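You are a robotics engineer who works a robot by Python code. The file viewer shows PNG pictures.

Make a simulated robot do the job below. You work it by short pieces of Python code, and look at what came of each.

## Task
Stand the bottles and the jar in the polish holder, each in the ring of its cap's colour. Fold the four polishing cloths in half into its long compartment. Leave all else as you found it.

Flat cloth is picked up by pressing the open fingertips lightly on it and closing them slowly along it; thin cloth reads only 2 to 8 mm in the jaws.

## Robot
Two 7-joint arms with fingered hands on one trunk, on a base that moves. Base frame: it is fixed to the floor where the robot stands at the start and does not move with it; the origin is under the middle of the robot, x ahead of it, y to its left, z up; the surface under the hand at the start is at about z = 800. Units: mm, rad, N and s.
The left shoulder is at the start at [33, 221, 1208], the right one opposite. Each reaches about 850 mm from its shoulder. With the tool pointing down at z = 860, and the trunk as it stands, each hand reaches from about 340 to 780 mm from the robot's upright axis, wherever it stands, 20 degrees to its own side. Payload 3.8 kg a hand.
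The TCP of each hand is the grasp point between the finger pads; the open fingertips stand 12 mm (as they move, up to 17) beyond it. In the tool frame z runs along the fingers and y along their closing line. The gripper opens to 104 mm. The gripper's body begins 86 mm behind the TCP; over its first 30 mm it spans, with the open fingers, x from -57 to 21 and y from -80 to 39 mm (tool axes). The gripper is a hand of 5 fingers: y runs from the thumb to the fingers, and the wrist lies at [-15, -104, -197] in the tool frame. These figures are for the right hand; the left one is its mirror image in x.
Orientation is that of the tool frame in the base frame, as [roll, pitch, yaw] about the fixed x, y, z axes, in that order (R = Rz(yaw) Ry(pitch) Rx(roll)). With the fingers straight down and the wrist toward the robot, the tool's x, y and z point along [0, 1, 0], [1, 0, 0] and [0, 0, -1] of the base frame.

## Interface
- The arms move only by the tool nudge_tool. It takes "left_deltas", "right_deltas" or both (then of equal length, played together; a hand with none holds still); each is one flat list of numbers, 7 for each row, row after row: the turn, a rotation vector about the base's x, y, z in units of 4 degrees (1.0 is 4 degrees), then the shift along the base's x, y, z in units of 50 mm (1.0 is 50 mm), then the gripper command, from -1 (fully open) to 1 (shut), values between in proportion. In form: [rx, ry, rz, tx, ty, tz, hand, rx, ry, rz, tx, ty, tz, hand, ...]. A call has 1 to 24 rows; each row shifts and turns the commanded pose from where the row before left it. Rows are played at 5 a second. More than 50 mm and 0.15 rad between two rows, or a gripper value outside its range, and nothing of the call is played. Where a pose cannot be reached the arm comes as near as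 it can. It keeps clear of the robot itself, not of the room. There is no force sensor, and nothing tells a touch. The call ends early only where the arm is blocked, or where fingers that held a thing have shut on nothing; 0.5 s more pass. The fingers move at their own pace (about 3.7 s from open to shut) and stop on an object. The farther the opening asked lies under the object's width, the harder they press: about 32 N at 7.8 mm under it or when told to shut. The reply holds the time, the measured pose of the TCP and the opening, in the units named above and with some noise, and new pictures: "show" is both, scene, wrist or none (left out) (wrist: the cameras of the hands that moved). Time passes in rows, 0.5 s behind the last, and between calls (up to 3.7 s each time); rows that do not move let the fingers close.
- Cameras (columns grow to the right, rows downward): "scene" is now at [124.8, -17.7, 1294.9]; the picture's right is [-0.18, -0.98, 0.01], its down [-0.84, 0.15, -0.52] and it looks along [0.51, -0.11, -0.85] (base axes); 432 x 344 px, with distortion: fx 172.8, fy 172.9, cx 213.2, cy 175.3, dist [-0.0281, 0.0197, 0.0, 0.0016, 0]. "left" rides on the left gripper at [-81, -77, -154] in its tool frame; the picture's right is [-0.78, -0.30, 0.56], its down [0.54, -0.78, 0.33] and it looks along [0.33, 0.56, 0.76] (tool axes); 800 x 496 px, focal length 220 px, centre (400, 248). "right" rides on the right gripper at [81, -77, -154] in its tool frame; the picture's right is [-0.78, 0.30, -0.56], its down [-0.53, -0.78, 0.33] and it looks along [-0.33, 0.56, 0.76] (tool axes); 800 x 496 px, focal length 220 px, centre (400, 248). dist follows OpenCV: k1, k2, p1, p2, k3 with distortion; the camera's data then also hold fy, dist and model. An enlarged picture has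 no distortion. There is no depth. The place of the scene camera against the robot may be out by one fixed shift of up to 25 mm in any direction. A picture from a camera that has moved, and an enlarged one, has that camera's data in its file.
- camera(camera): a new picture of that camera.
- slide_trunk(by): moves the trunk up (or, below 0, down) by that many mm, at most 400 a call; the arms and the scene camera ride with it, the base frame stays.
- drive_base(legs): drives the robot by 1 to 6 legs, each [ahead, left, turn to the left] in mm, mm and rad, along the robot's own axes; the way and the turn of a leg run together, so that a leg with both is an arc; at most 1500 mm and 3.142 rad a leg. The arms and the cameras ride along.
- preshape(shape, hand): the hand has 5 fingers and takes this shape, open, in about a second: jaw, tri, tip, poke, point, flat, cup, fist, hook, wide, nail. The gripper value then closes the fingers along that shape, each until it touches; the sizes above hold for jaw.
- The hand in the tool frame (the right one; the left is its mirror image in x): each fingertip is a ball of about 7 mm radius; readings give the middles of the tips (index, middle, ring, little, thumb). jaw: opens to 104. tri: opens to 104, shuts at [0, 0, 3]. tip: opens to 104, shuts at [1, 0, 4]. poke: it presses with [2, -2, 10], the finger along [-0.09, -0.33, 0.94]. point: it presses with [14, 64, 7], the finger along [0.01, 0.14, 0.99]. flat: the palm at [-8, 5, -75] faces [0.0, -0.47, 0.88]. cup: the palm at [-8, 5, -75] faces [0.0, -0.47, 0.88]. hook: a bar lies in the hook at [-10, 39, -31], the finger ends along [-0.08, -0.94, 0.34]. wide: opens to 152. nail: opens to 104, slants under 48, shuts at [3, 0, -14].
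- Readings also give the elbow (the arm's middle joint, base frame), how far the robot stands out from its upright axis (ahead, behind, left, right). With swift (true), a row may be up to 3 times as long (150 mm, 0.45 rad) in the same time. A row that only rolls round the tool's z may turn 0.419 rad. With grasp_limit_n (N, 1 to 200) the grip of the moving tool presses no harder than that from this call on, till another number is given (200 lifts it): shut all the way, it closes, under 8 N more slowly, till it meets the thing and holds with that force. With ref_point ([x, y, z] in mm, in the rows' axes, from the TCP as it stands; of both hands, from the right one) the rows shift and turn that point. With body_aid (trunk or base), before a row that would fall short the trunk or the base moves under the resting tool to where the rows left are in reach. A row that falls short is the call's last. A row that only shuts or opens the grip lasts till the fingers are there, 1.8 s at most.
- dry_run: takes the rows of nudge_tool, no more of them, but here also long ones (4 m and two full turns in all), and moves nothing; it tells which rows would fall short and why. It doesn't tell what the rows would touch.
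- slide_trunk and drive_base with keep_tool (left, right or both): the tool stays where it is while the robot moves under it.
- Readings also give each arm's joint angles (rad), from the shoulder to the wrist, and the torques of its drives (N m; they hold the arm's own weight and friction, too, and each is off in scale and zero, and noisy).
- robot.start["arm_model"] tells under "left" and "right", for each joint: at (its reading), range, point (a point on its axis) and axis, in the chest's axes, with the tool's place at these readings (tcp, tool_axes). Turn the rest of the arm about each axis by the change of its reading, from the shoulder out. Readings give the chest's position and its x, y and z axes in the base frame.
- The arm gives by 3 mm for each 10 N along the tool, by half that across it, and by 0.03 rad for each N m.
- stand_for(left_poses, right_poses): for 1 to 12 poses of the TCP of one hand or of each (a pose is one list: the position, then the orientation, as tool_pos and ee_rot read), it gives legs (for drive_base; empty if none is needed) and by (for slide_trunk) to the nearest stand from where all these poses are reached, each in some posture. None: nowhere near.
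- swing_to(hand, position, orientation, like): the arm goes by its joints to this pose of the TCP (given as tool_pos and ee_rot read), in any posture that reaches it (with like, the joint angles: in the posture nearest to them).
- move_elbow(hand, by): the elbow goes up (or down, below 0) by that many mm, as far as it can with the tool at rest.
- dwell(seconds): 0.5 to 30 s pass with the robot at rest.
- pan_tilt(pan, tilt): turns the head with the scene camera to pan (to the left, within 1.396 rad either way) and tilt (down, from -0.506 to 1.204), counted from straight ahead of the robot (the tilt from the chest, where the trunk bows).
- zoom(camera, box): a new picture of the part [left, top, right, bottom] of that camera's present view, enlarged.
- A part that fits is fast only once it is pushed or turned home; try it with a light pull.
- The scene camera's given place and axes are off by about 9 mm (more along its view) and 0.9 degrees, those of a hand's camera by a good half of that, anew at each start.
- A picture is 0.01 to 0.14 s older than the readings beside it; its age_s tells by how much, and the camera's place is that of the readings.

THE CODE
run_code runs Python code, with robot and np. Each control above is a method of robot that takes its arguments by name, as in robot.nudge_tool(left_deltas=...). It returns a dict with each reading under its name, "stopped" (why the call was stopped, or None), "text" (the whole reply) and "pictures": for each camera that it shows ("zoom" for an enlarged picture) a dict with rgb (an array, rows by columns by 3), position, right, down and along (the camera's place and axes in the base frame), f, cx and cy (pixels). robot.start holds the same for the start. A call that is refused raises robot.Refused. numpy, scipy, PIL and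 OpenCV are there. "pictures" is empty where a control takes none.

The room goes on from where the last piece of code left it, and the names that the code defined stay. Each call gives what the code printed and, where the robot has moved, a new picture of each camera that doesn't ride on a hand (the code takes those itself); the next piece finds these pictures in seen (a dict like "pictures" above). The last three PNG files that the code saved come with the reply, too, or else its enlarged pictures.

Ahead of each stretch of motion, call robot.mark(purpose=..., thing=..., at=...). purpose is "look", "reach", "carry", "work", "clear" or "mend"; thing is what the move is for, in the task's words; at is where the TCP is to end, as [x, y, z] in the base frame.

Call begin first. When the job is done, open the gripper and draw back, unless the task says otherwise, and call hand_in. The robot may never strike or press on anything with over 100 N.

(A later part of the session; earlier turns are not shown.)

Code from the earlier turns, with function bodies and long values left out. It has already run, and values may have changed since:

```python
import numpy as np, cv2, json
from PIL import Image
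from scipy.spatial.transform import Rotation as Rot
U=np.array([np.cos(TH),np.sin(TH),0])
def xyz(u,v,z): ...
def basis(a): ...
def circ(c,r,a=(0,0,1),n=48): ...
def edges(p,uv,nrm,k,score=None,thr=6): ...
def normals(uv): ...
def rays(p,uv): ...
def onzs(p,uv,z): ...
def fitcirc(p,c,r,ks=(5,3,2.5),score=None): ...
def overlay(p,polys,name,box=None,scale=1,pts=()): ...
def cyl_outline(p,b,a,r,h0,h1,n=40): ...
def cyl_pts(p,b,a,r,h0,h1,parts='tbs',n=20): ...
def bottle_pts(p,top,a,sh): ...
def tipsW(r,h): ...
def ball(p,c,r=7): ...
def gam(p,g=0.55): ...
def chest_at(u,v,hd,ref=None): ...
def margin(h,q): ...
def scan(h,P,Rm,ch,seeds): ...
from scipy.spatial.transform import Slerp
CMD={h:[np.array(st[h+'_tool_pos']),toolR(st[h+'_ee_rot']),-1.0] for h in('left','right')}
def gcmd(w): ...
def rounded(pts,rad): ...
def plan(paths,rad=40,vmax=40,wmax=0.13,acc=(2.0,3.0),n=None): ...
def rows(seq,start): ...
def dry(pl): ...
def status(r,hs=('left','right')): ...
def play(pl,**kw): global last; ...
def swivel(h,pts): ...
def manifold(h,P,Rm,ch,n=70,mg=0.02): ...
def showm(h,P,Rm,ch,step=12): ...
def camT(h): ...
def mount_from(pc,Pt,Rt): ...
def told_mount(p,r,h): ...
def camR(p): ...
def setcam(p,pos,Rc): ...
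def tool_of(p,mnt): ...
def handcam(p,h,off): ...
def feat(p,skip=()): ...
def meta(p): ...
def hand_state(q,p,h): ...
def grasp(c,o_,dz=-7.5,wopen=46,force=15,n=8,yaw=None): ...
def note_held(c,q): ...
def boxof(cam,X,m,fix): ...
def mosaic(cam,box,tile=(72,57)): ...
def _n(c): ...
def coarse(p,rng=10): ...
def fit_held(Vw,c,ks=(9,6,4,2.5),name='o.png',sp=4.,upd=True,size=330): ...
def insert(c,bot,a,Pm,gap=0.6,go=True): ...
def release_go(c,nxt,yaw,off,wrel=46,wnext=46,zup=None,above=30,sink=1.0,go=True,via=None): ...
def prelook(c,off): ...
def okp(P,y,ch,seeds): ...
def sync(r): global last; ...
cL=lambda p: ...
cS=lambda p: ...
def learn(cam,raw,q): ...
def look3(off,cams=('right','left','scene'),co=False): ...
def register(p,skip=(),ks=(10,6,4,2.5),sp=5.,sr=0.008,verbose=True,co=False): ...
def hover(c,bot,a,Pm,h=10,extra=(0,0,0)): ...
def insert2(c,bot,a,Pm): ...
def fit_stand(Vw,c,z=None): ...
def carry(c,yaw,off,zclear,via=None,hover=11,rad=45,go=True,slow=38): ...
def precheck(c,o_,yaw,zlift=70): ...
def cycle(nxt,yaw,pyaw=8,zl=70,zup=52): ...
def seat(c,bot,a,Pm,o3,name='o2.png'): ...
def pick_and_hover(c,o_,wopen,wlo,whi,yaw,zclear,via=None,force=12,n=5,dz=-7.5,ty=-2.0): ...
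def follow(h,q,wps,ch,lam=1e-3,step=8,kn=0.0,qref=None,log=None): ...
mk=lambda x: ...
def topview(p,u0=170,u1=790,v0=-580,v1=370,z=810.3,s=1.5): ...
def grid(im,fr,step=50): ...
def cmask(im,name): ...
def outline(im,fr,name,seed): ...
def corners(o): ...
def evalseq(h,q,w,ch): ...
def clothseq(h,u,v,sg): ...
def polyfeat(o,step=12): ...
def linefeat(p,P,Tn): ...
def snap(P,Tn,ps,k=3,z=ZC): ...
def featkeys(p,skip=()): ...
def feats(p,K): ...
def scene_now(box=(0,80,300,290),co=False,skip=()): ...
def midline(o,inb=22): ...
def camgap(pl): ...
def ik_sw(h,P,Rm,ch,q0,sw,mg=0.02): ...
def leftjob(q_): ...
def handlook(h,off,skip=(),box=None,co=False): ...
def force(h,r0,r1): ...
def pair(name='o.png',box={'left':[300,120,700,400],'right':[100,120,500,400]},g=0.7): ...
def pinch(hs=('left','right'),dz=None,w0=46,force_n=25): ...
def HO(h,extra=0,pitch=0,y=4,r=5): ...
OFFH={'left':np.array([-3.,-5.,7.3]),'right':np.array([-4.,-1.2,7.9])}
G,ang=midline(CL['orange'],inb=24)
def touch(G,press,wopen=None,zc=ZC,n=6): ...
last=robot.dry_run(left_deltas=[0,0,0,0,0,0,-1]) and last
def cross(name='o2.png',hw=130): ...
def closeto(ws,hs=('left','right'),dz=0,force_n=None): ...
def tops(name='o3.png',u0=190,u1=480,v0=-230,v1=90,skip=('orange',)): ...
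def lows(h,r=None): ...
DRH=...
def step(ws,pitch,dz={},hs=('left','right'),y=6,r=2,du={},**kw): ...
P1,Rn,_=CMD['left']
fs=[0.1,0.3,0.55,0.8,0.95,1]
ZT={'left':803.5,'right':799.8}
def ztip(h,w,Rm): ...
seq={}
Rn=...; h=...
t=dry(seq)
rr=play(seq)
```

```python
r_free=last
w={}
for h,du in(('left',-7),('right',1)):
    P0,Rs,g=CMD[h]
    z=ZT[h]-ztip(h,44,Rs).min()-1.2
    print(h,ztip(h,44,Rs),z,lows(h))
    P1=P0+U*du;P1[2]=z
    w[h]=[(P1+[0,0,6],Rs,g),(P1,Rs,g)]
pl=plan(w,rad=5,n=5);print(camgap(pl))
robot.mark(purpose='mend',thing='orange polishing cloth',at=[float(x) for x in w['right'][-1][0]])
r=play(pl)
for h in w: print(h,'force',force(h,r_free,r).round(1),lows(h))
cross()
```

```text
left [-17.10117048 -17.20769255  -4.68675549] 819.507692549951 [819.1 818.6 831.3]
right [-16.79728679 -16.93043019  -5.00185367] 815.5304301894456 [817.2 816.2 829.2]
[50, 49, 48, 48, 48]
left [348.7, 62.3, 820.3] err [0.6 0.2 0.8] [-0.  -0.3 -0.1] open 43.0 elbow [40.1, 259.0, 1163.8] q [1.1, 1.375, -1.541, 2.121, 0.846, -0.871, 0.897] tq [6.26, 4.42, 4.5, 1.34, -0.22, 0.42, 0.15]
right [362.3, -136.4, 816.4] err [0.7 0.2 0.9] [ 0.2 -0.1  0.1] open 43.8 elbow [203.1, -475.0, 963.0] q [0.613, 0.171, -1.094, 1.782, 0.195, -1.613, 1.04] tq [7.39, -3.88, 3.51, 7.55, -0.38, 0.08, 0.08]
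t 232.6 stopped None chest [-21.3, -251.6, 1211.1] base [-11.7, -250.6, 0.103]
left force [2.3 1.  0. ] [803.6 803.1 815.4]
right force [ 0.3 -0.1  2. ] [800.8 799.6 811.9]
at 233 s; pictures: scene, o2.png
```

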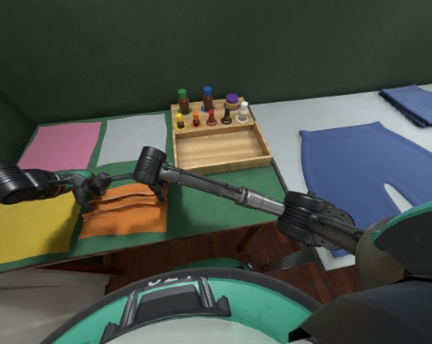

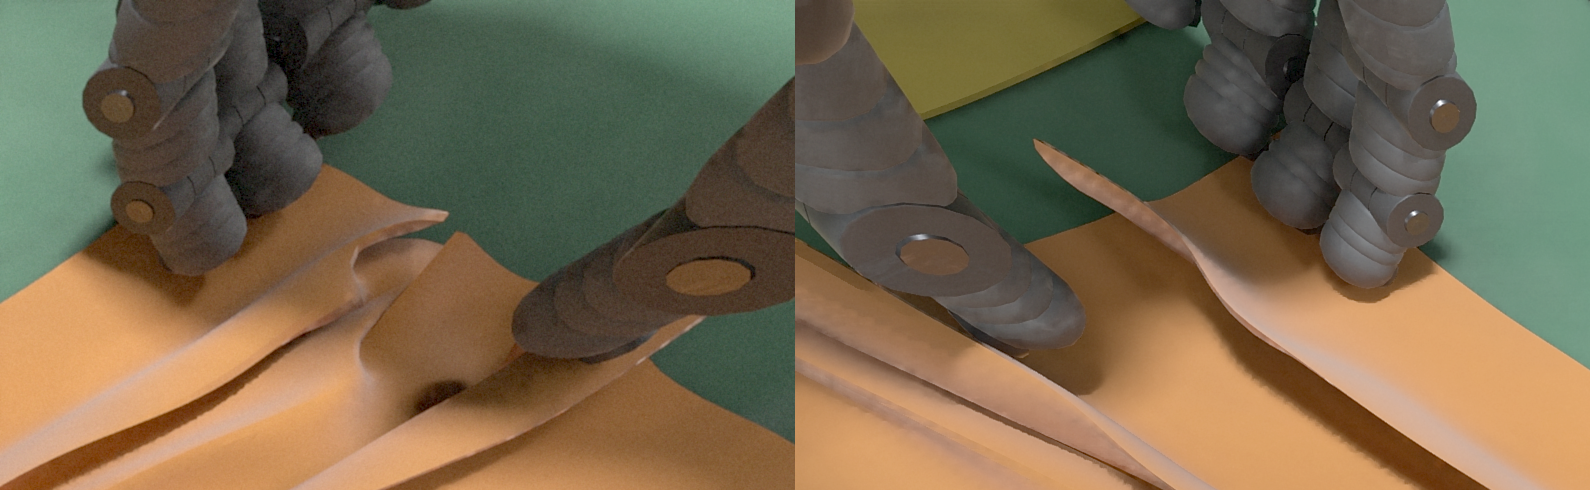

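```python
w={}
for h,du in(('left',96),('right',98)):
    P0,Rs,g=CMD[h]
    P1=P0+[0,0,-0.9]
    w[h]=[(P1+U*4,Rs,g),(P1+U*du,Rs,g)]
pl=plan(w,rad=2,vmax=14);print(camgap(pl),dry(pl))
robot.mark(purpose='mend',thing='orange polishing cloth',at=[float(x) for x in w['right'][-1][0]])
r=play(pl)
for h in w: print(h,'force',force(h,r_free,r).round(1),lows(h))
tops(u0=190,u1=530)
```

```text
[48, 48, 48, 48, 48, 48, 48, 48, 48, 48] every row is in reach
left fingertips at the last pose, as now bent (base frame): [[471.0, 65.0, 809.0], [471.0, 82.0, 808.0], [472.0, 98.0, 812.0], [476.0, 115.0, 823.0], [414.0, 72.0, 822.0]]
right fingertips at the last pose, as now bent (base frame): [[484.0, -116.0, 806.0], [487.0, -132.0, 805.0], [493.0, -148.0, 808.0], [499.0, -162.0, 819.0], [430.0, -133.0, 818.0]]
left [442.3, 70.8, 820.9] err [-1.3 -0.9  2.3] [-0.1 -0.3 -0.2] open 44.4 elbow [106.0, 235.9, 1144.1] q [1.204, 1.129, -1.532, 1.768, 1.028, -0.881, 0.714] tq [9.41, 3.71, 5.4, -1.39, -1.08, 0.73, 0.13]
right [457.5, -126.4, 816.7] err [-1.7  0.4  2.1] [ 0.4 -0.  -0. ] open 45.2 elbow [238.9, -442.9, 994.0] q [0.775, 0.073, -1.011, 1.431, 0.3, -1.456, 0.897] tq [9.88, -2.66, 4.25, 5.59, -0.75, 0.35, 0.05]
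t 235.1 stopped None chest [-22.6, -252.5, 1211.7] base [-11.7, -250.6, 0.103]
left force [-3.6 -1.2  1.5] [803.6 803.7 816.1]
right force [-3.2 -0.1  3.1] [800.3 800.4 812.2]
reg [-1.3  0.9  0.4] [-0.14  0.2  -0.35] n 93 inl 92 med 0.19
true-told [-3.8 -4.8  7.3] [-0.14  0.2  -0.35]
left tips [[470.1, 12.8, 818.0], [471.2, 29.3, 818.0], [413.5, 25.8, 831.2]]
reg [-2.4 -1.3 -1.1] [-0.04 -0.49  0.37] n 60 inl 60 med 0.14
true-told [-5.  -1.7  7.8] [-0.04 -0.49  0.37]
right tips [[464.1, -164.4, 815.0], [467.5, -180.7, 815.1], [407.1, -176.5, 828.3]]
at 235 s; pictures: scene, o3.png
```

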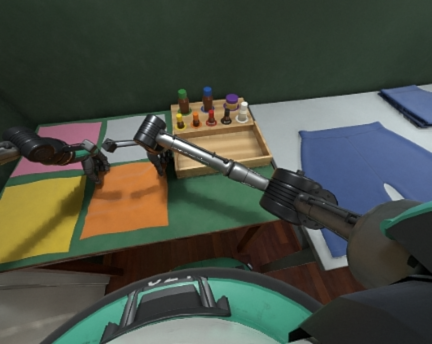

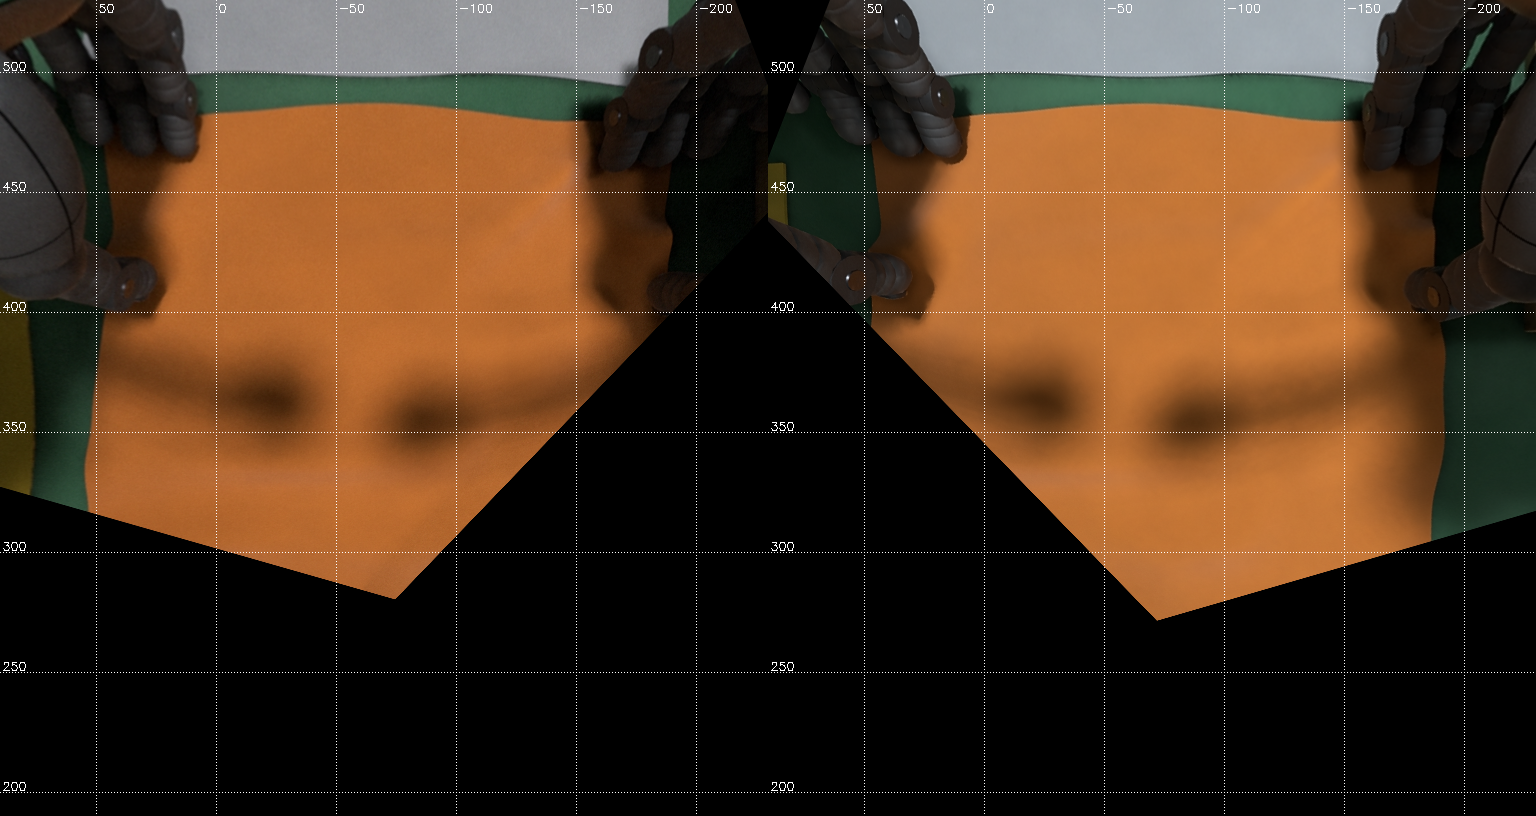

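```python
ps=scene_now(skip=('orange',))
im,fr=topview(ps,180,540,-240,110,s=2.4)
Image.fromarray(grid(im,fr)).save('o.png')
o=outline(im,fr,'orange',(330,-60));print(corners(o))
for v in (50,25,0,-70,-140,-165,-180):
    m=abs(o[:,1]-v)<3;print(v,o[m,0].min().round(1),o[m,0].max().round(1))
for u in (260,300,340,360,380):
    m=abs(o[:,0]-u)<3;print('u',u,o[m,1].min().round(1),o[m,1].max().round(1))
```

```text
reg [-0.2  0.4 -0.1] [-0.02 -0.01 -0.01] n 578 inl 570 med 0.3
{'FL': array([465.41666667,  44.16666667]), 'FR': array([ 436.25, -182.5 ]), 'NR': array([ 236.66666667, -185.41666667]), 'NL': array([240.        ,  57.08333333])}
50 240.0 387.1
25 243.3 464.6
0 244.6 480.4
-70 240.8 484.6
-140 240.4 477.9
-165 238.3 420.4
-180 236.7 437.5
u 260 -185.4 55.4
u 300 -185.8 55.4
u 340 -189.2 53.3
u 360 -189.6 49.6
u 380 -188.8 47.9
at 235 s; pictures: o.png
```

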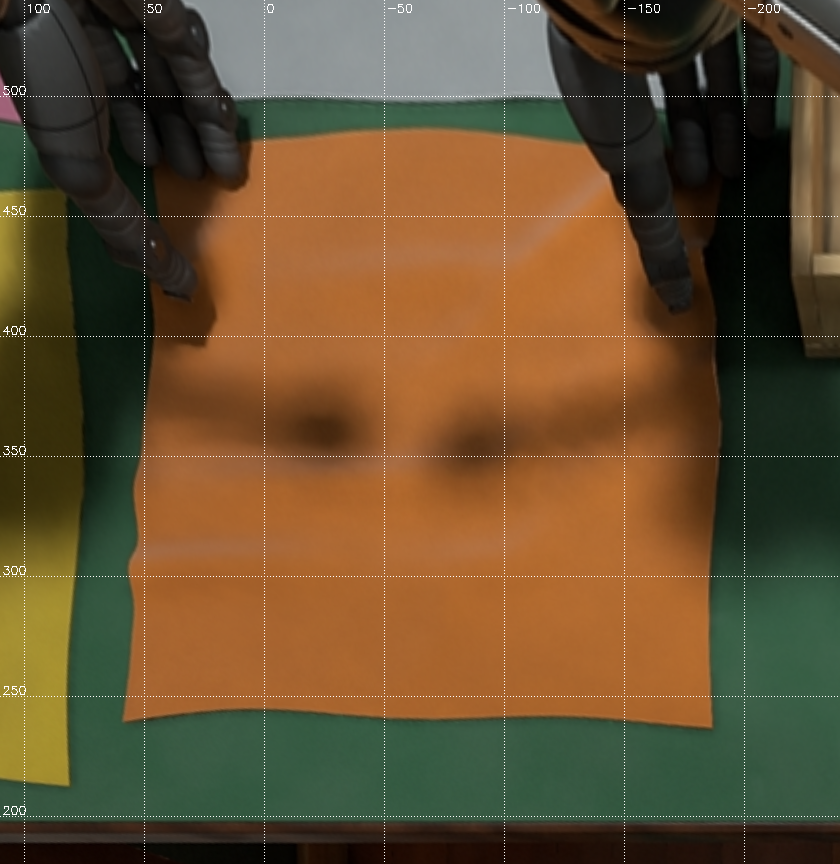

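```python
print(OFFH,ang,DRH)
ang=-0.7
G={'left':(361,29),'right':(358.5,-169)}
def pinchpose(h,uv,ang,w=35,pitch=0.8,press=1.6,y=6,r=1.5):
    Rs=HO(h,ang,pitch,y=y,r=r);P=xyz(*uv,0)-OFFH[h];P[2]=ZT[h]-ztip(h,w,Rs).min()-press
    return P,Rs
w={}
for h in G:
    P,Rs=pinchpose(h,G[h],ang);print(h,P,ztip(h,35,Rs),ztip(h,2,Rs))
    P0,R0,g0=CMD[h]
    w[h]=[(P0+[0,0,20],R0,g0),(P+[0,0,22],Rs,gcmd(35)),(P+[0,0,5],Rs,gcmd(35))]
pl=plan(w,rad=14,vmax=22);print(camgap(pl),dry(pl))
```

```text
{'left': array([-2.34728279, -5.04608562,  7.19964263]), 'right': array([-4.50374004, -0.65593937,  8.38411674])} -2.823258074842724 {'left': array([[ 9.99992628e-01,  4.02094353e-06,  3.83971211e-03],
       [ 4.02094353e-06,  9.99997807e-01, -2.09438842e-03],
       [-3.83971211e-03,  2.09438842e-03,  9.99990435e-01]]), 'right': array([[ 9.99976834e-01, -2.97000819e-06, -6.80673066e-03],
       [-2.97000819e-06,  9.99999619e-01, -8.72657776e-04],
       [ 6.80673066e-03,  8.72657776e-04,  9.99976453e-01]])}
left [358.64861737  69.94106983 813.15116735] [-10.80652746 -10.91713261 -11.25116735] [-10.97297603 -11.08358118 -11.08471878]
right [ 378.08458071 -131.70948469  809.71858574] [-10.53352194 -10.67102369 -11.51858574] [-10.87687271 -11.01437446 -11.17523497]
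[48, 49, 52, 54, 57, 59, 60, 60] every row is in reach
left fingertips at the last pose, as now bent (base frame): [[389.0, 63.0, 815.0], [388.0, 80.0, 814.0], [388.0, 96.0, 818.0], [390.0, 113.0, 829.0], [329.0, 70.0, 815.0]]
right fingertips at the last pose, as now bent (base frame): [[405.0, -120.0, 812.0], [410.0, -137.0, 812.0], [413.0, -153.0, 815.0], [416.0, -167.0, 826.0], [349.0, -138.0, 812.0]]
at 235 s; pictures: scene
```

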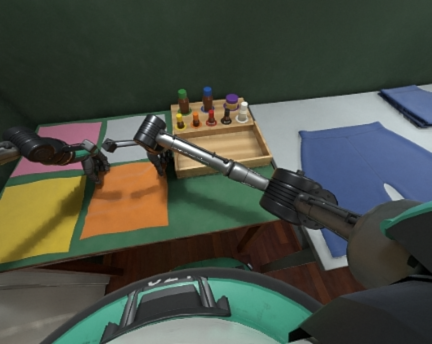

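```python
PP={h:pinchpose(h,G[h],ang,pitch={'left':0.8,'right':0.5}[h],press=1.8) for h in G}
w={}
for h in G:
    P,Rs=PP[h];P0,R0,g0=CMD[h]
    w[h]=[(P0+[0,0,20],R0,g0),(P+[0,0,22],Rs,gcmd(35)),(P+[0,0,6],Rs,gcmd(35))]
pl=plan(w,rad=14,vmax=22)
robot.mark(purpose='reach',thing='orange polishing cloth',at=[float(x) for x in PP['right'][0]])
r_free=play(pl)
r=play({h:[(PP[h][0]+[0,0,2],PP[h][1],gcmd(35)),(PP[h][0],PP[h][1],gcmd(35))] for h in G})
for h in G: print(h,'force',force(h,r_free,r).round(1),lows(h),r[h+'_fingertips'])
tops(u0=220,u1=510);cross()
```

```text
left [358.8, 69.6, 818.8] err [ 0.2 -0.3 -0.2] [-0.3  0.   0.1] open 36.0 elbow [17.1, 262.1, 1171.0] q [1.012, 1.454, -1.56, 2.171, 0.469, -0.672, 1.145] tq [6.51, 6.37, 5.19, 0.52, -0.59, 0.53, 0.14]
right [378.4, -131.3, 815.3] err [ 0.3  0.4 -0.1] [ 0.2 -0.1  0.2] open 35.6 elbow [198.1, -488.1, 961.0] q [0.6, 0.22, -1.187, 1.827, -0.012, -1.501, 1.14] tq [7.8, -3.6, 4.11, 8.53, -0.61, 0.18, 0.05]
t 237.1 stopped None chest [-20.6, -251.8, 1211.6] base [-11.7, -250.6, 0.103]
left [358.4, 70.0, 814.3] err [-0.2  0.1  1.3] [-0.2 -0.   0.1] open 36.0 elbow [18.9, 261.9, 1169.0] q [1.004, 1.445, -1.562, 2.159, 0.456, -0.667, 1.154] tq [5.75, 5.91, 4.0, 0.79, -0.49, 0.31, 0.18]
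right [378.5, -131.4, 811.0] err [0.4 0.3 1.6] [ 0.2 -0.1  0.2] open 35.6 elbow [197.0, -489.0, 961.1] q [0.595, 0.22, -1.19, 1.817, -0.019, -1.487, 1.141] tq [7.02, -3.57, 3.25, 7.29, -0.34, 0.0, 0.0]
t 237.9 stopped None chest [-21.4, -252.0, 1211.7] base [-11.7, -250.6, 0.103]
left force [0.7 0.3 1.8] [804.1 803.4 803.1] [[-5.4, 23.3, 3.6], [11.8, 24.7, 3.8], [27.0, 25.3, 0.4], [41.9, 27.5, -11.8], [0.2, -25.8, 2.9]]
right force [ 0.1 -0.2  2.9] [800.7 800.2 799.4] [[6.1, 24.7, 3.9], [-11.3, 23.7, 3.9], [-27.0, 25.4, -0.7], [-42.6, 27.1, -12.6], [-0.6, -24.9, 3.1]]
reg [ 0.2 -0.3  0.6] [ 0.11  0.26 -0.13] n 161 inl 161 med 0.24
true-told [-2.7 -5.2  7.6] [ 0.11  0.26 -0.13]
left tips [[383.0, 20.8, 818.8], [386.4, 37.7, 818.1], [334.9, 32.1, 818.7]]
reg [-0.3 -1.5 -1.6] [ 0.13 -0.44  0.18] n 128 inl 128 med 0.22
true-told [-3.5 -1.5  7.4] [ 0.13 -0.44  0.18]
right tips [[383.9, -161.1, 814.9], [384.6, -178.5, 814.4], [335.2, -172.5, 815.0]]
at 238 s; pictures: scene, o3.png, o2.png
```

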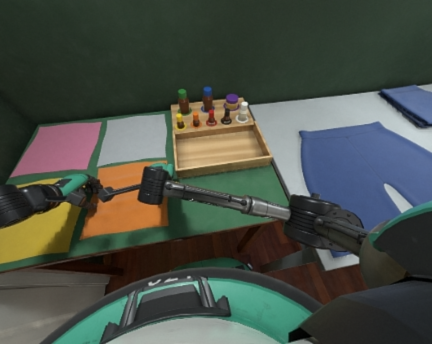

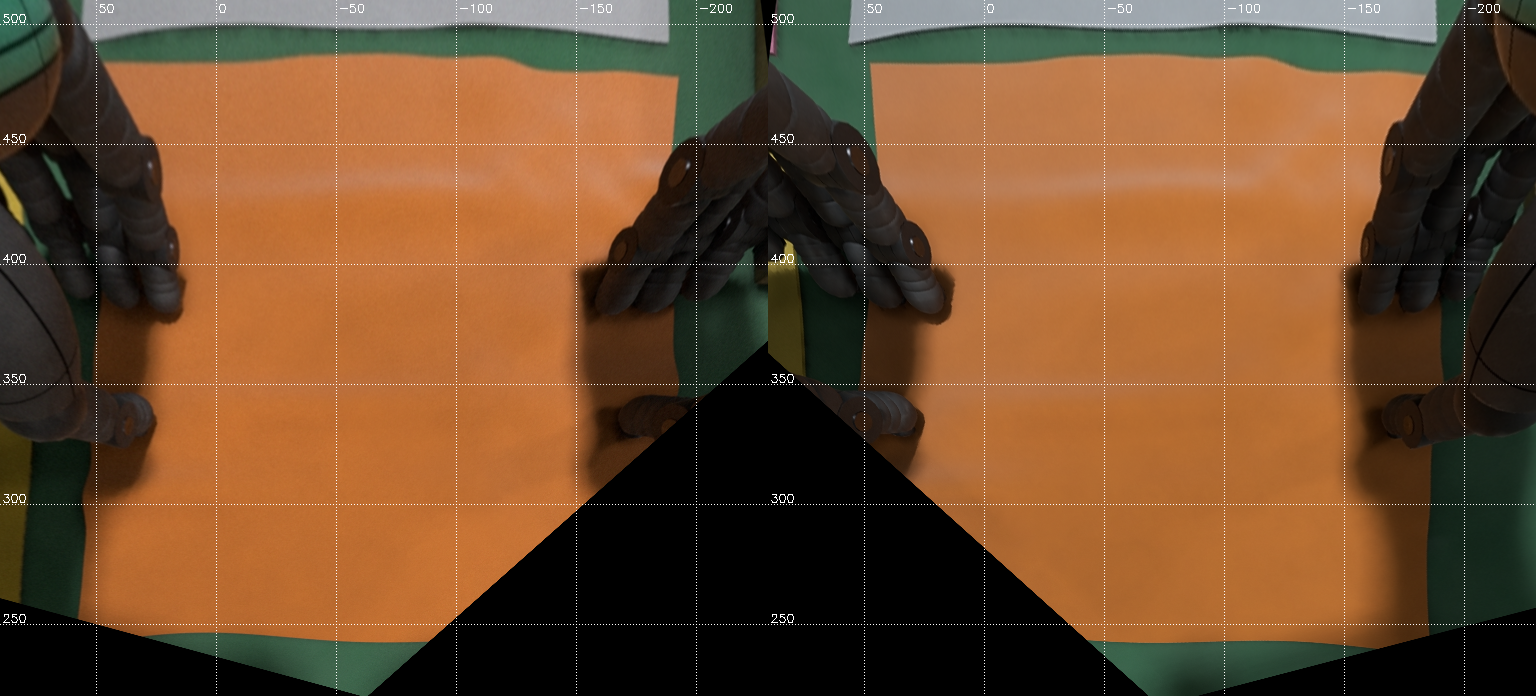

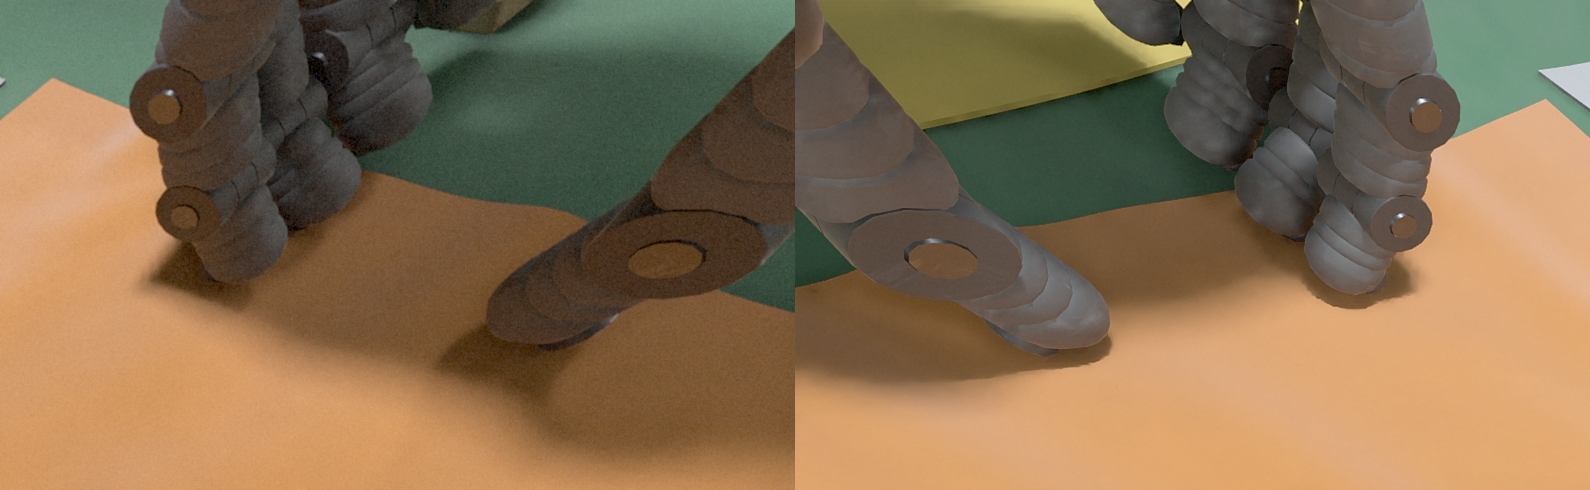

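```python
robot.mark(purpose='reach',thing='orange polishing cloth',at=[float(x) for x in CMD['right'][0]])
dz={'left':-0.7,'right':-0.2}
r=play({h:[(CMD[h][0]+[0,0,dz[h]],CMD[h][1],gcmd(35)),(CMD[h][0]+[0,0,dz[h]],CMD[h][1],1.0),(CMD[h][0]+[0,0,dz[h]],CMD[h][1],1.0)] for h in G},grasp_limit_n=6)
for h in G: print(h,'force',force(h,r_free,r).round(1),lows(h),r[h+'_fingertips'])
tops(u0=220,u1=510);cross()
```

```text
left [359.3, 69.6, 813.8] err [ 0.7 -0.3  1.5] [-0.2 -0.2  0.1] open 7.6 elbow [20.0, 262.0, 1168.0] q [1.002, 1.442, -1.562, 2.157, 0.447, -0.665, 1.159] tq [5.07, 6.41, 3.39, 0.65, -0.28, 0.08, 0.15]
right [376.5, -130.6, 810.8] err [-1.6  1.1  1.6] [0.4 0.2 0.3] open 0.0 elbow [197.1, -488.1, 960.2] q [0.593, 0.218, -1.19, 1.819, -0.016, -1.489, 1.141] tq [7.18, -2.14, 4.34, 5.45, -1.02, -0.09, -0.03]
t 240.8 stopped None chest [-21.6, -252.0, 1211.7] base [-11.7, -250.6, 0.103]
left force [ 2.6 -0.3  1.8] [804.1 803.1 803.7] [[-6.2, -0.3, 2.9], [11.4, 21.0, 3.7], [27.5, 6.3, 0.2], [41.6, 8.0, -11.8], [0.9, -8.8, 2.0]]
right force [-4.5 -0.   6. ] [800.6 800.  800.2] [[6.2, -0.3, 3.4], [-10.9, 9.2, 3.6], [-27.2, 0.6, -0.2], [-42.2, 3.5, -12.0], [-1.4, -8.2, 2.4]]
reg [0.3 0.  0.7] [ 0.1   0.26 -0.17] n 164 inl 164 med 0.24
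true-told [-2.5 -5.   7.7] [ 0.1   0.26 -0.17]
left tips [[360.5, 22.5, 818.8], [383.7, 37.5, 817.8], [352.8, 30.5, 819.3]]
reg [-0.1 -2.  -1.8] [ 0.16 -0.46  0.27] n 127 inl 127 med 0.19
true-told [-3.1 -1.8  7.2] [ 0.16 -0.46  0.27]
right tips [[357.4, -162.7, 814.8], [368.5, -178.8, 814.1], [350.3, -171.1, 815.5]]
at 241 s; pictures: scene, o3.png, o2.png
```

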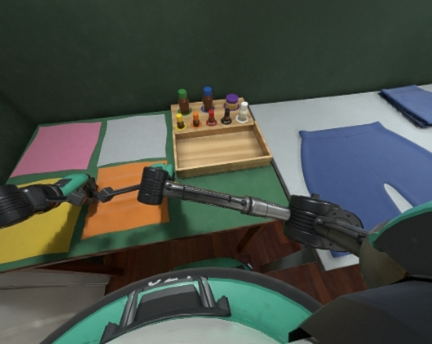

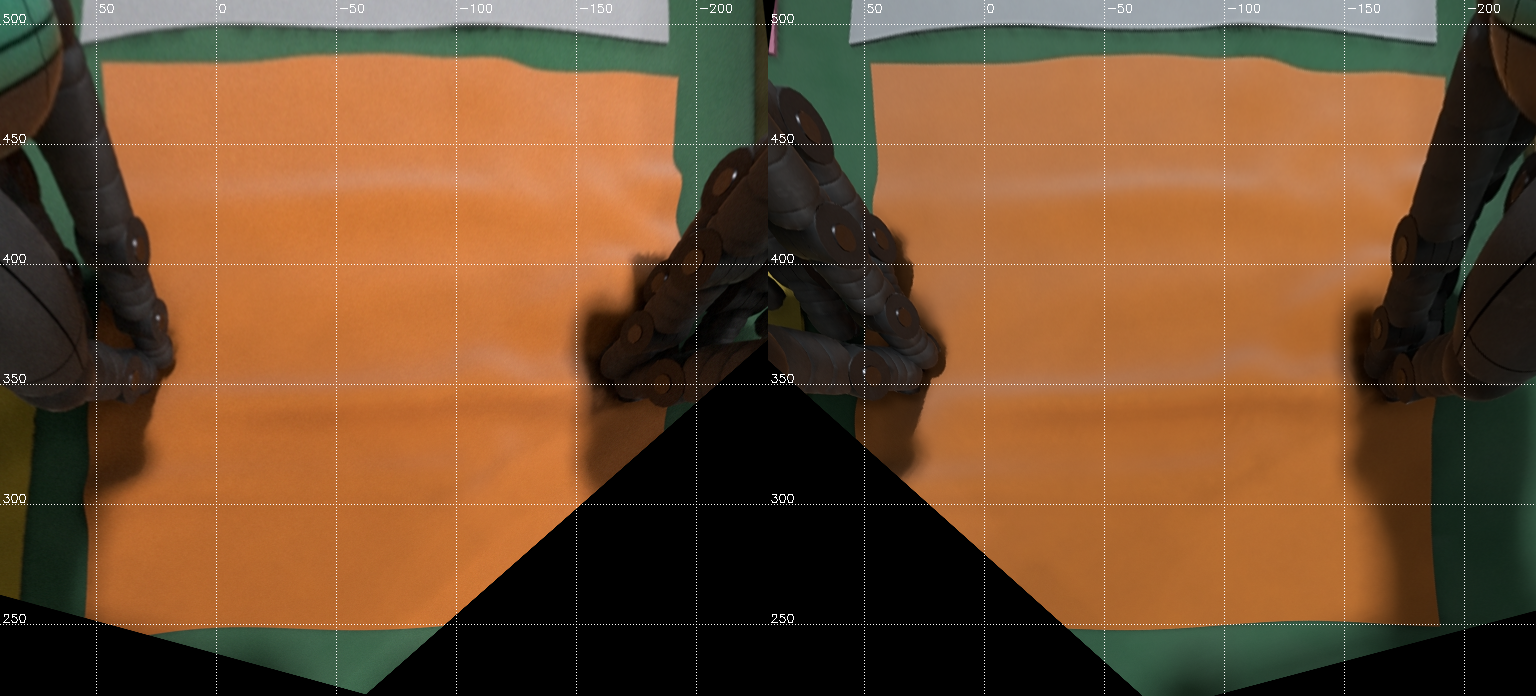

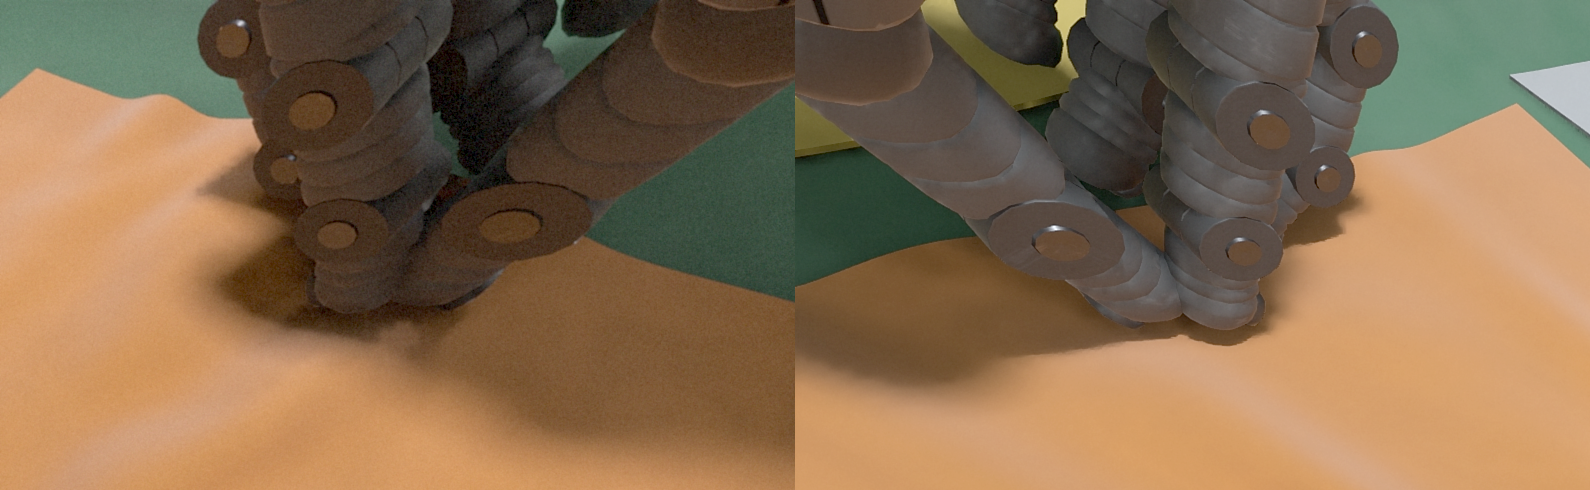

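```python
G={'left':(370,29),'right':(370,-169)}
PP={h:pinchpose(h,G[h],0,w=36,pitch=-3.5,press=1.6,y=7,r=0) for h in G}
seq={}
for h in G:
    P,Rs=PP[h];P0,R0,g0=CMD[h];g=gcmd(36)
    sl=Slerp([0,1],Rot.from_matrix([R0,Rs]))
    s=[(P0+[0,0,4],R0,g0),(P0+[0,0,7],R0,g)]
    for t in np.linspace(0,1,8)[1:]: s.append((P0+[0,0,7]+(P+[0,0,6]-P0-[0,0,7])*t,sl(t).as_matrix(),g))
    seq[h]=s;print(h,P,ztip(h,36,Rs))
print(camgap(seq))
robot.mark(purpose='mend',thing='orange polishing cloth',at=[float(x) for x in PP['right'][0]])
r_free=play(seq,grasp_limit_n=12)
print(r_free['left_fingertips'],r_free['right_fingertips'])
tops(u0=220,u1=510)
```

```text
left [367.60365486  70.83957058 814.72633014] [-12.82633014 -12.4928151   -9.33805343]
right [ 389.52712861 -130.5614004   810.75341422] [-12.55341422 -12.24282861  -9.61276784]
[59, 59, 58, 57, 56, 55, 54, 52, 51]
left [368.0, 70.5, 820.7] err [ 0.4 -0.3 -0. ] [ 0.2  0.2 -0. ] open 34.6 elbow [34.1, 260.0, 1163.9] q [1.056, 1.395, -1.538, 2.126, 0.641, -0.771, 0.998] tq [7.36, 5.11, 5.33, 0.66, -0.76, 0.48, 0.13]
right [389.3, -130.7, 817.2] err [-0.2 -0.1  0.4] [ 0.  -0.1  0.2] open 34.6 elbow [208.1, -477.0, 967.7] q [0.641, 0.183, -1.148, 1.763, 0.08, -1.524, 1.054] tq [8.31, -4.62, 4.44, 7.75, -0.75, 0.3, 0.13]
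t 243.1 stopped None chest [-20.9, -251.8, 1211.6] base [-11.7, -250.6, 0.103]
[[-5.3, 24.7, 3.8], [11.2, 25.4, 3.9], [28.0, 25.4, -0.6], [43.1, 27.7, -12.1], [-0.1, -26.1, 3.2]] [[6.2, 24.6, 3.1], [-11.4, 25.4, 3.8], [-26.5, 24.7, 1.6], [-42.8, 27.3, -11.9], [-0.3, -26.0, 2.6]]
reg [-0.1 -0.   0.3] [ 0.03  0.22 -0.2 ] n 136 inl 136 med 0.17
true-told [-2.8 -5.2  7.3] [ 0.03  0.22 -0.2 ]
left tips [[393.5, 20.3, 822.6], [396.2, 36.6, 822.6], [343.9, 31.6, 826.5]]
reg [-0.4 -2.6 -2. ] [ 0.18 -0.49  0.35] n 103 inl 103 med 0.15
true-told [-3.2 -2.2  6.9] [ 0.18 -0.49  0.35]
right tips [[394.3, -161.6, 819.5], [397.2, -178.9, 818.8], [345.0, -174.3, 823.0]]
at 243 s; pictures: scene, o3.png
```

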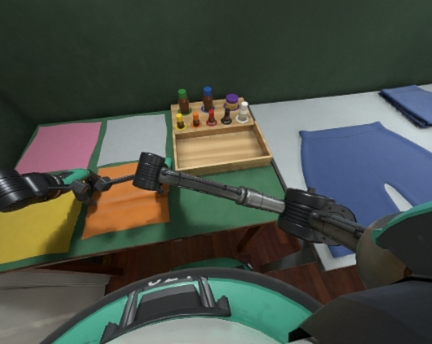

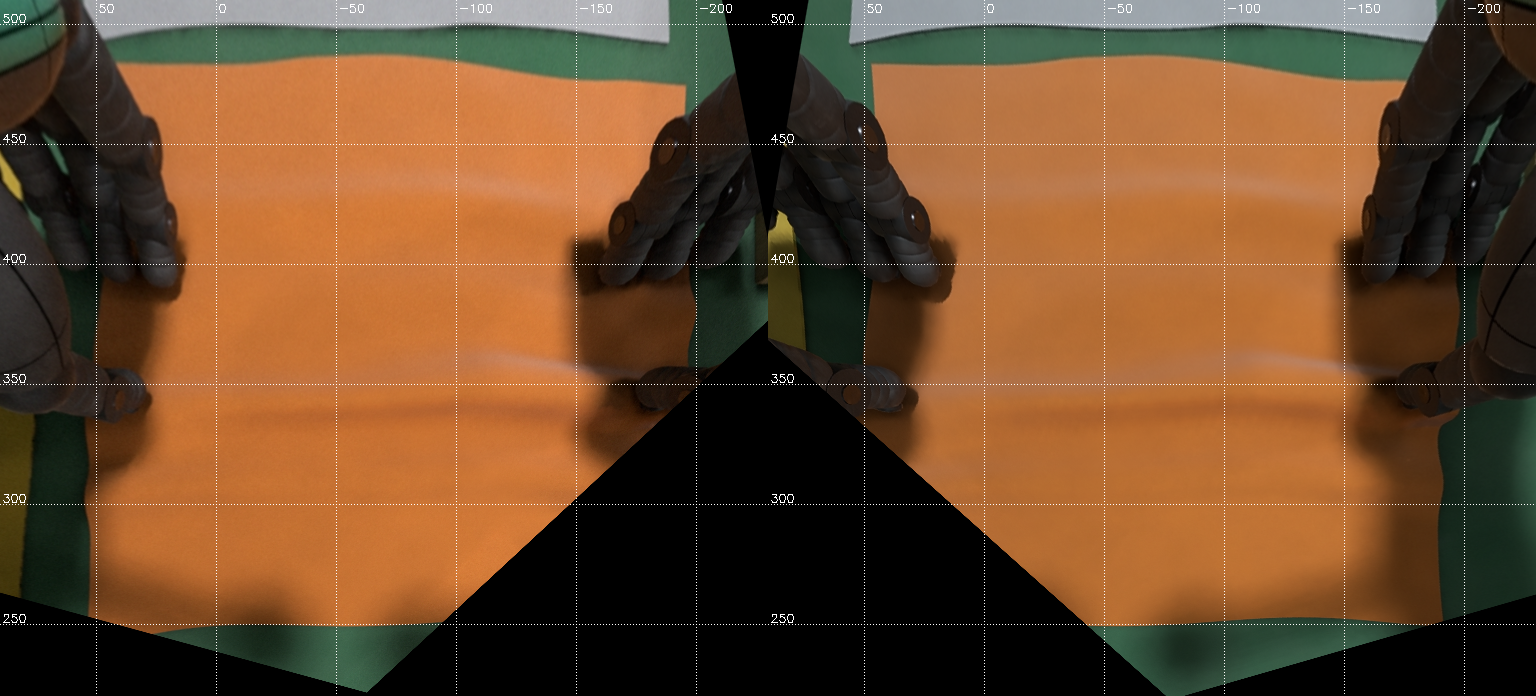

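```python
cross(hw=150)
ps=scene_now(skip=('orange',))
im,fr=topview(ps,180,540,-240,110,s=2.4)
Image.fromarray(grid(im,fr)).save('o.png')
```

```text
reg [ 0.4 -0.4  0.5] [0.01 0.04 0.01] n 620 inl 616 med 0.3
at 243 s; pictures: o2.png, o.png
```

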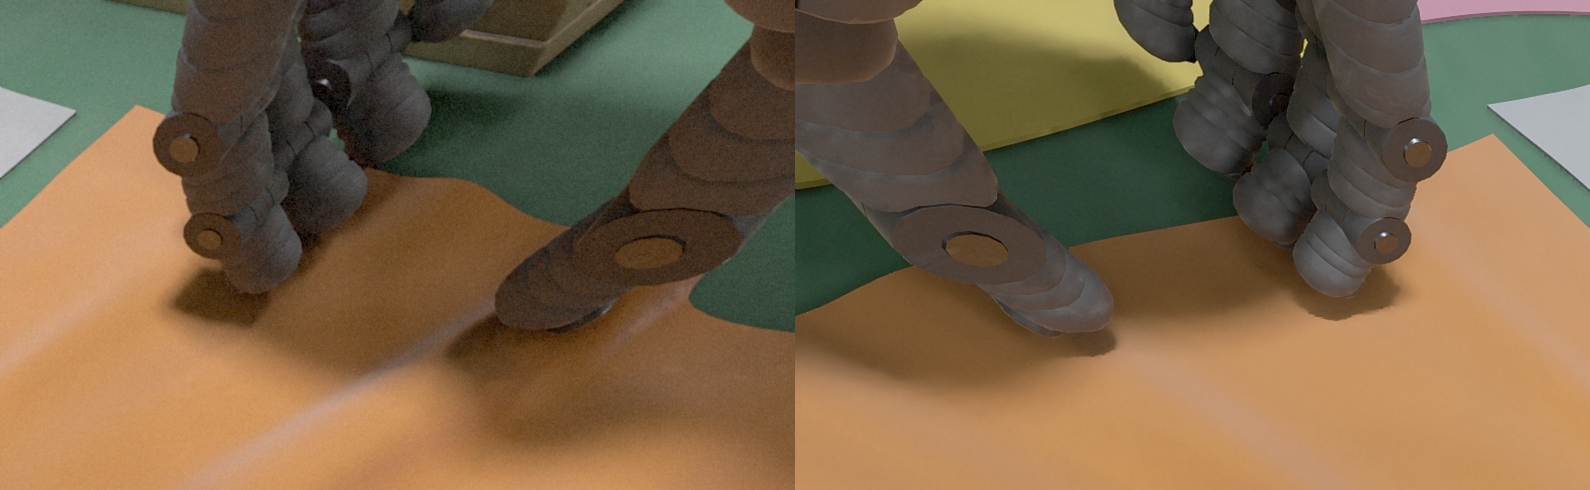

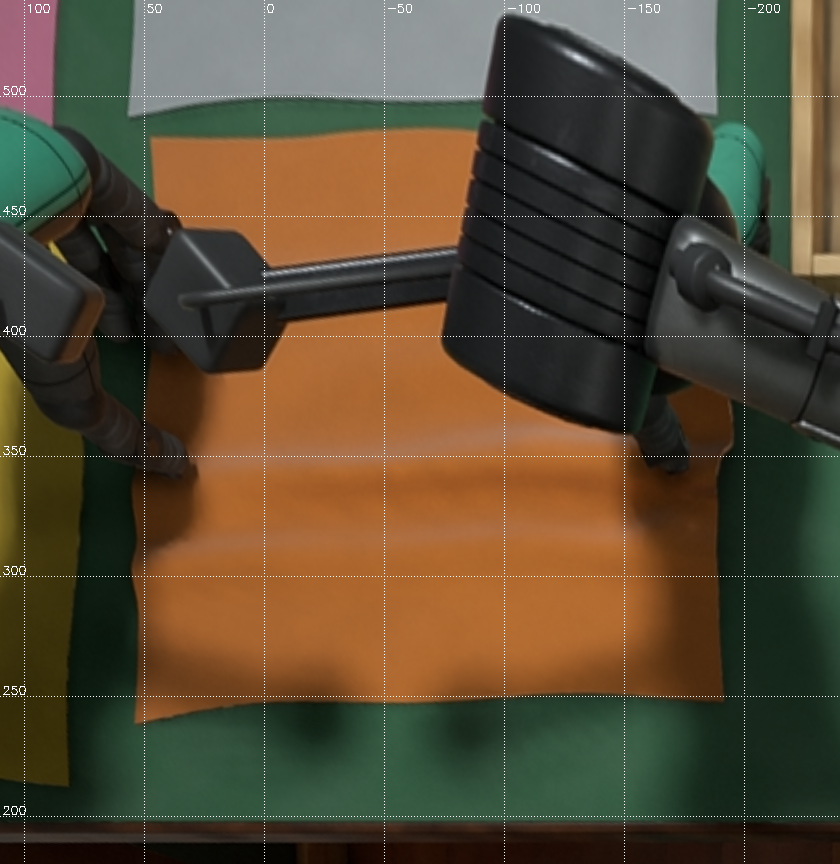

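```python
G={'left':(363,29),'right':(363,-170)}
PP={h:pinchpose(h,G[h],0,w=50,pitch=-4,press=1.8,y=7,r=0) for h in G}
seq={};dr={'left':21,'right':17}
for h in G:
    P,Rs=PP[h];P0,R0,g0=CMD[h];g=gcmd(50)
    s=[(P0+(P+[0,0,6]-P0)*t,Rs,g) for t in (0.33,0.67,1)]+[(P+[0,0,3],Rs,g),(P+[0,0,0.5],Rs,g),(P,Rs,g)]
    s+=[(P-U*dr[h]*t,Rs,g) for t in (0.15,0.38,0.62,0.85,1)]
    seq[h]=s
print(camgap(seq))
robot.mark(purpose='work',thing='orange polishing cloth',at=[float(x) for x in seq['right'][-1][0]])
r=play(seq)
for h in G: print(h,'force',force(h,r_free,r).round(1),lows(h),r[h+'_fingertips'])
tops(u0=220,u1=510);cross(hw=150)
```

```text
[51, 52, 52, 52, 52, 52, 52, 52, 52, 52, 52]
left [341.1, 67.5, 816.6] err [ 1.4 -0.5  1.3] [ 0.3 -0.2 -0. ] open 50.8 elbow [17.9, 262.0, 1170.9] q [1.012, 1.452, -1.548, 2.201, 0.562, -0.763, 1.059] tq [5.41, 6.07, 3.6, 0.86, 0.04, 0.03, 0.14]
right [366.9, -134.2, 812.9] err [ 1.2 -0.2  1.7] [ 0.2 -0.5  0.1] open 49.6 elbow [202.2, -485.0, 963.1] q [0.614, 0.208, -1.185, 1.82, 0.058, -1.548, 1.096] tq [5.93, -3.16, 2.87, 7.01, 0.12, 0.0, 0.08]
t 245.8 stopped None chest [-21.1, -252.1, 1211.6] base [-11.7, -250.6, 0.103]
left force [ 5.4 -0.1 -0.2] [803.4 803.8 807.8] [[-5.8, 31.1, 4.0], [11.0, 33.7, 3.5], [27.3, 32.2, 0.5], [43.1, 35.2, -11.8], [-0.1, -32.1, 3.1]]
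right force [2.4 0.2 4.2] [800.2 799.9 803.3] [[5.5, 33.1, 3.9], [-10.9, 32.4, 4.3], [-27.6, 32.2, 1.7], [-41.6, 35.2, -12.0], [0.2, -33.3, 3.4]]
reg [0.5 0.  0.6] [ 0.05  0.21 -0.19] n 125 inl 125 med 0.16
true-told [-2.2 -5.1  7.7] [ 0.05  0.21 -0.19]
left tips [[373.2, 18.8, 818.2], [377.9, 35.1, 818.6], [311.4, 32.1, 823.3]]
reg [-0.8 -2.1 -0.7] [ 0.17 -0.39  0.36] n 92 inl 92 med 0.17
true-told [-3.9 -1.7  8.1] [ 0.17 -0.39  0.36]
right tips [[379.5, -162.0, 815.1], [380.8, -178.4, 814.7], [314.4, -175.4, 819.6]]
at 246 s; pictures: scene, o3.png, o2.png
```

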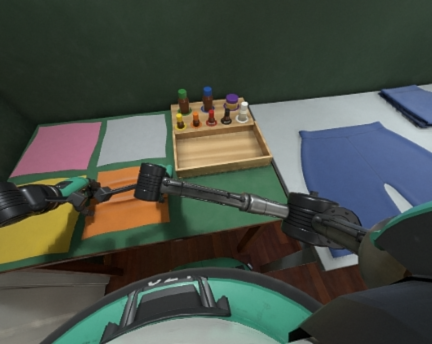

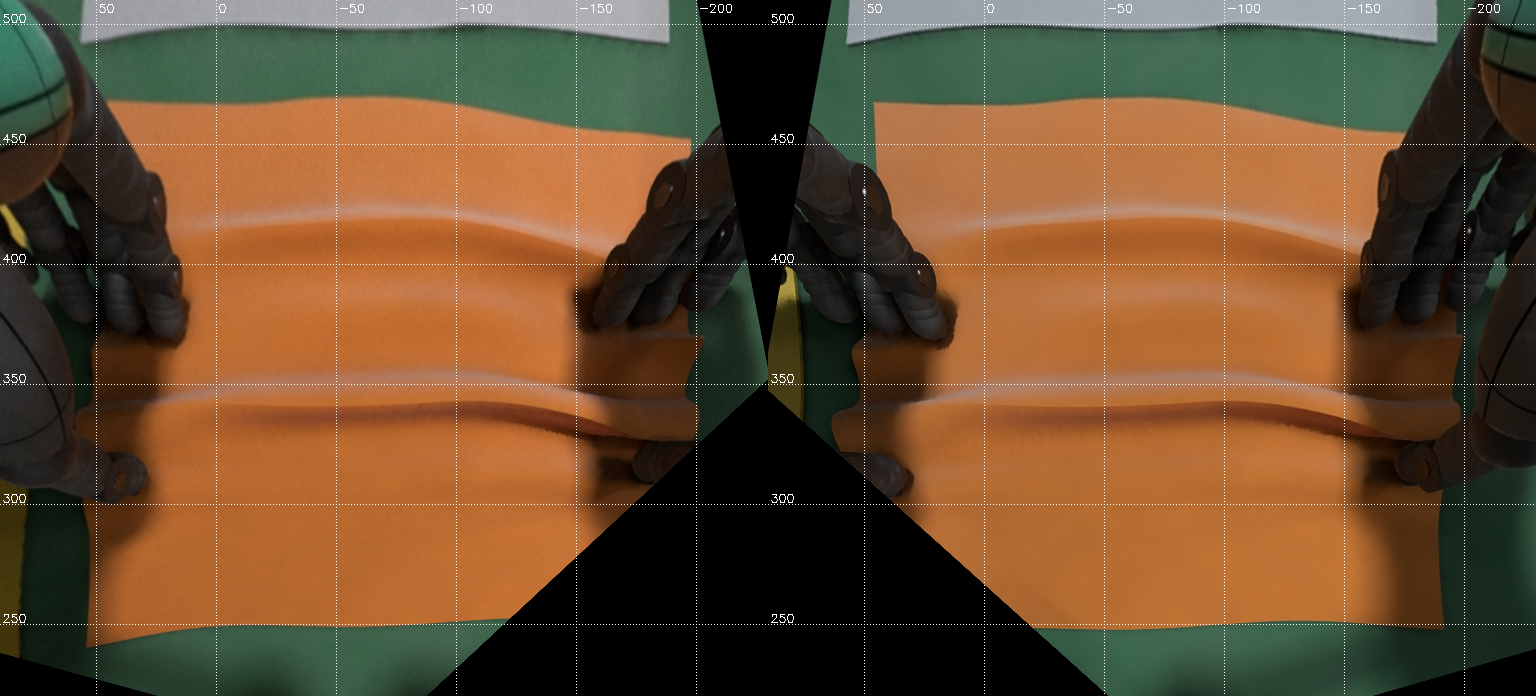

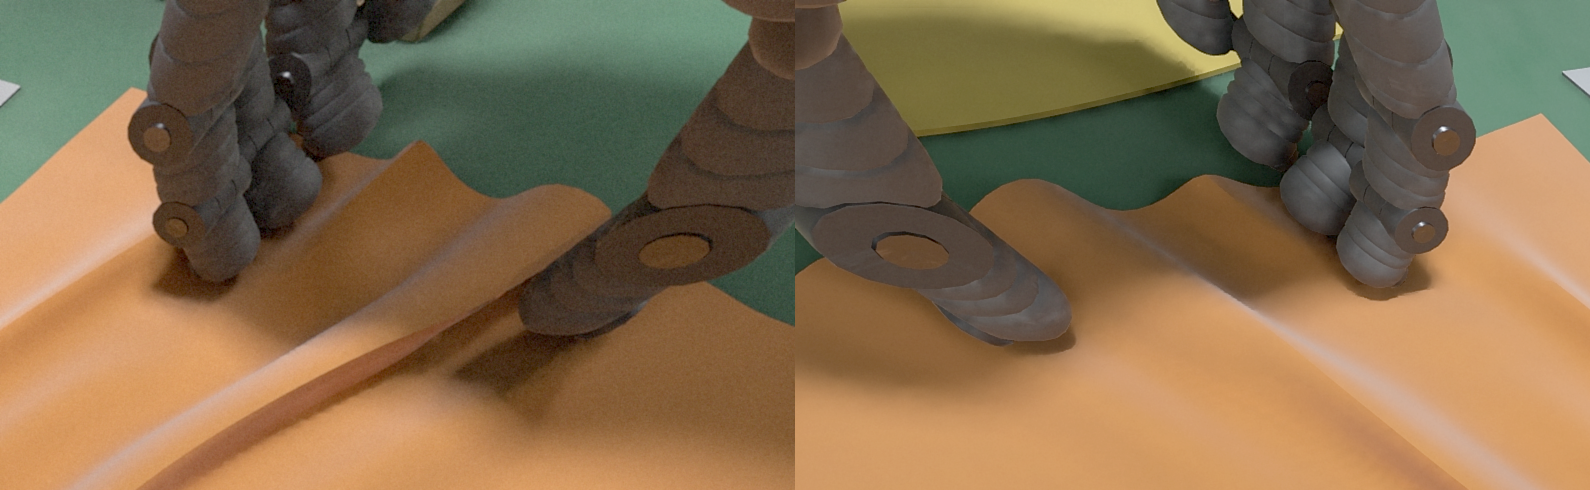

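```python
def ftip(h,w): return np.array([-2.5 if h=='right' else 2.5,w/2+7,4.0])
def pose_f(h,Pf,Rs,w,press):
    "TCP pose with the finger tips' middle over Pf (told xy) and the lowest tip pressed by press"
    P=Pf-Rs@ftip(h,w);P[2]=ZT[h]-ztip(h,w,Rs).min()-press;return P
seq={};dr={'left':36,'right':39}
for h in G:
    P0,R0,g0=CMD[h];Pf=P0+R0@ftip(h,50);s=[]
    for p,d in((-7,0),(-10,0.04),(-12,0.15),(-12,0.35),(-12,0.6),(-12,0.82),(-12,0.95),(-12,1)):
        Rs=HO(h,0,p,y=7.5,r=0.5);s.append((pose_f(h,Pf+U*dr[h]*d,Rs,50,1.8),Rs,g0))
    seq[h]=s
print(camgap(seq))
```

```text
[55, 52, 51, 51, 51, 51, 51, 51]
at 246 s; pictures: none, as the robot has not moved
```

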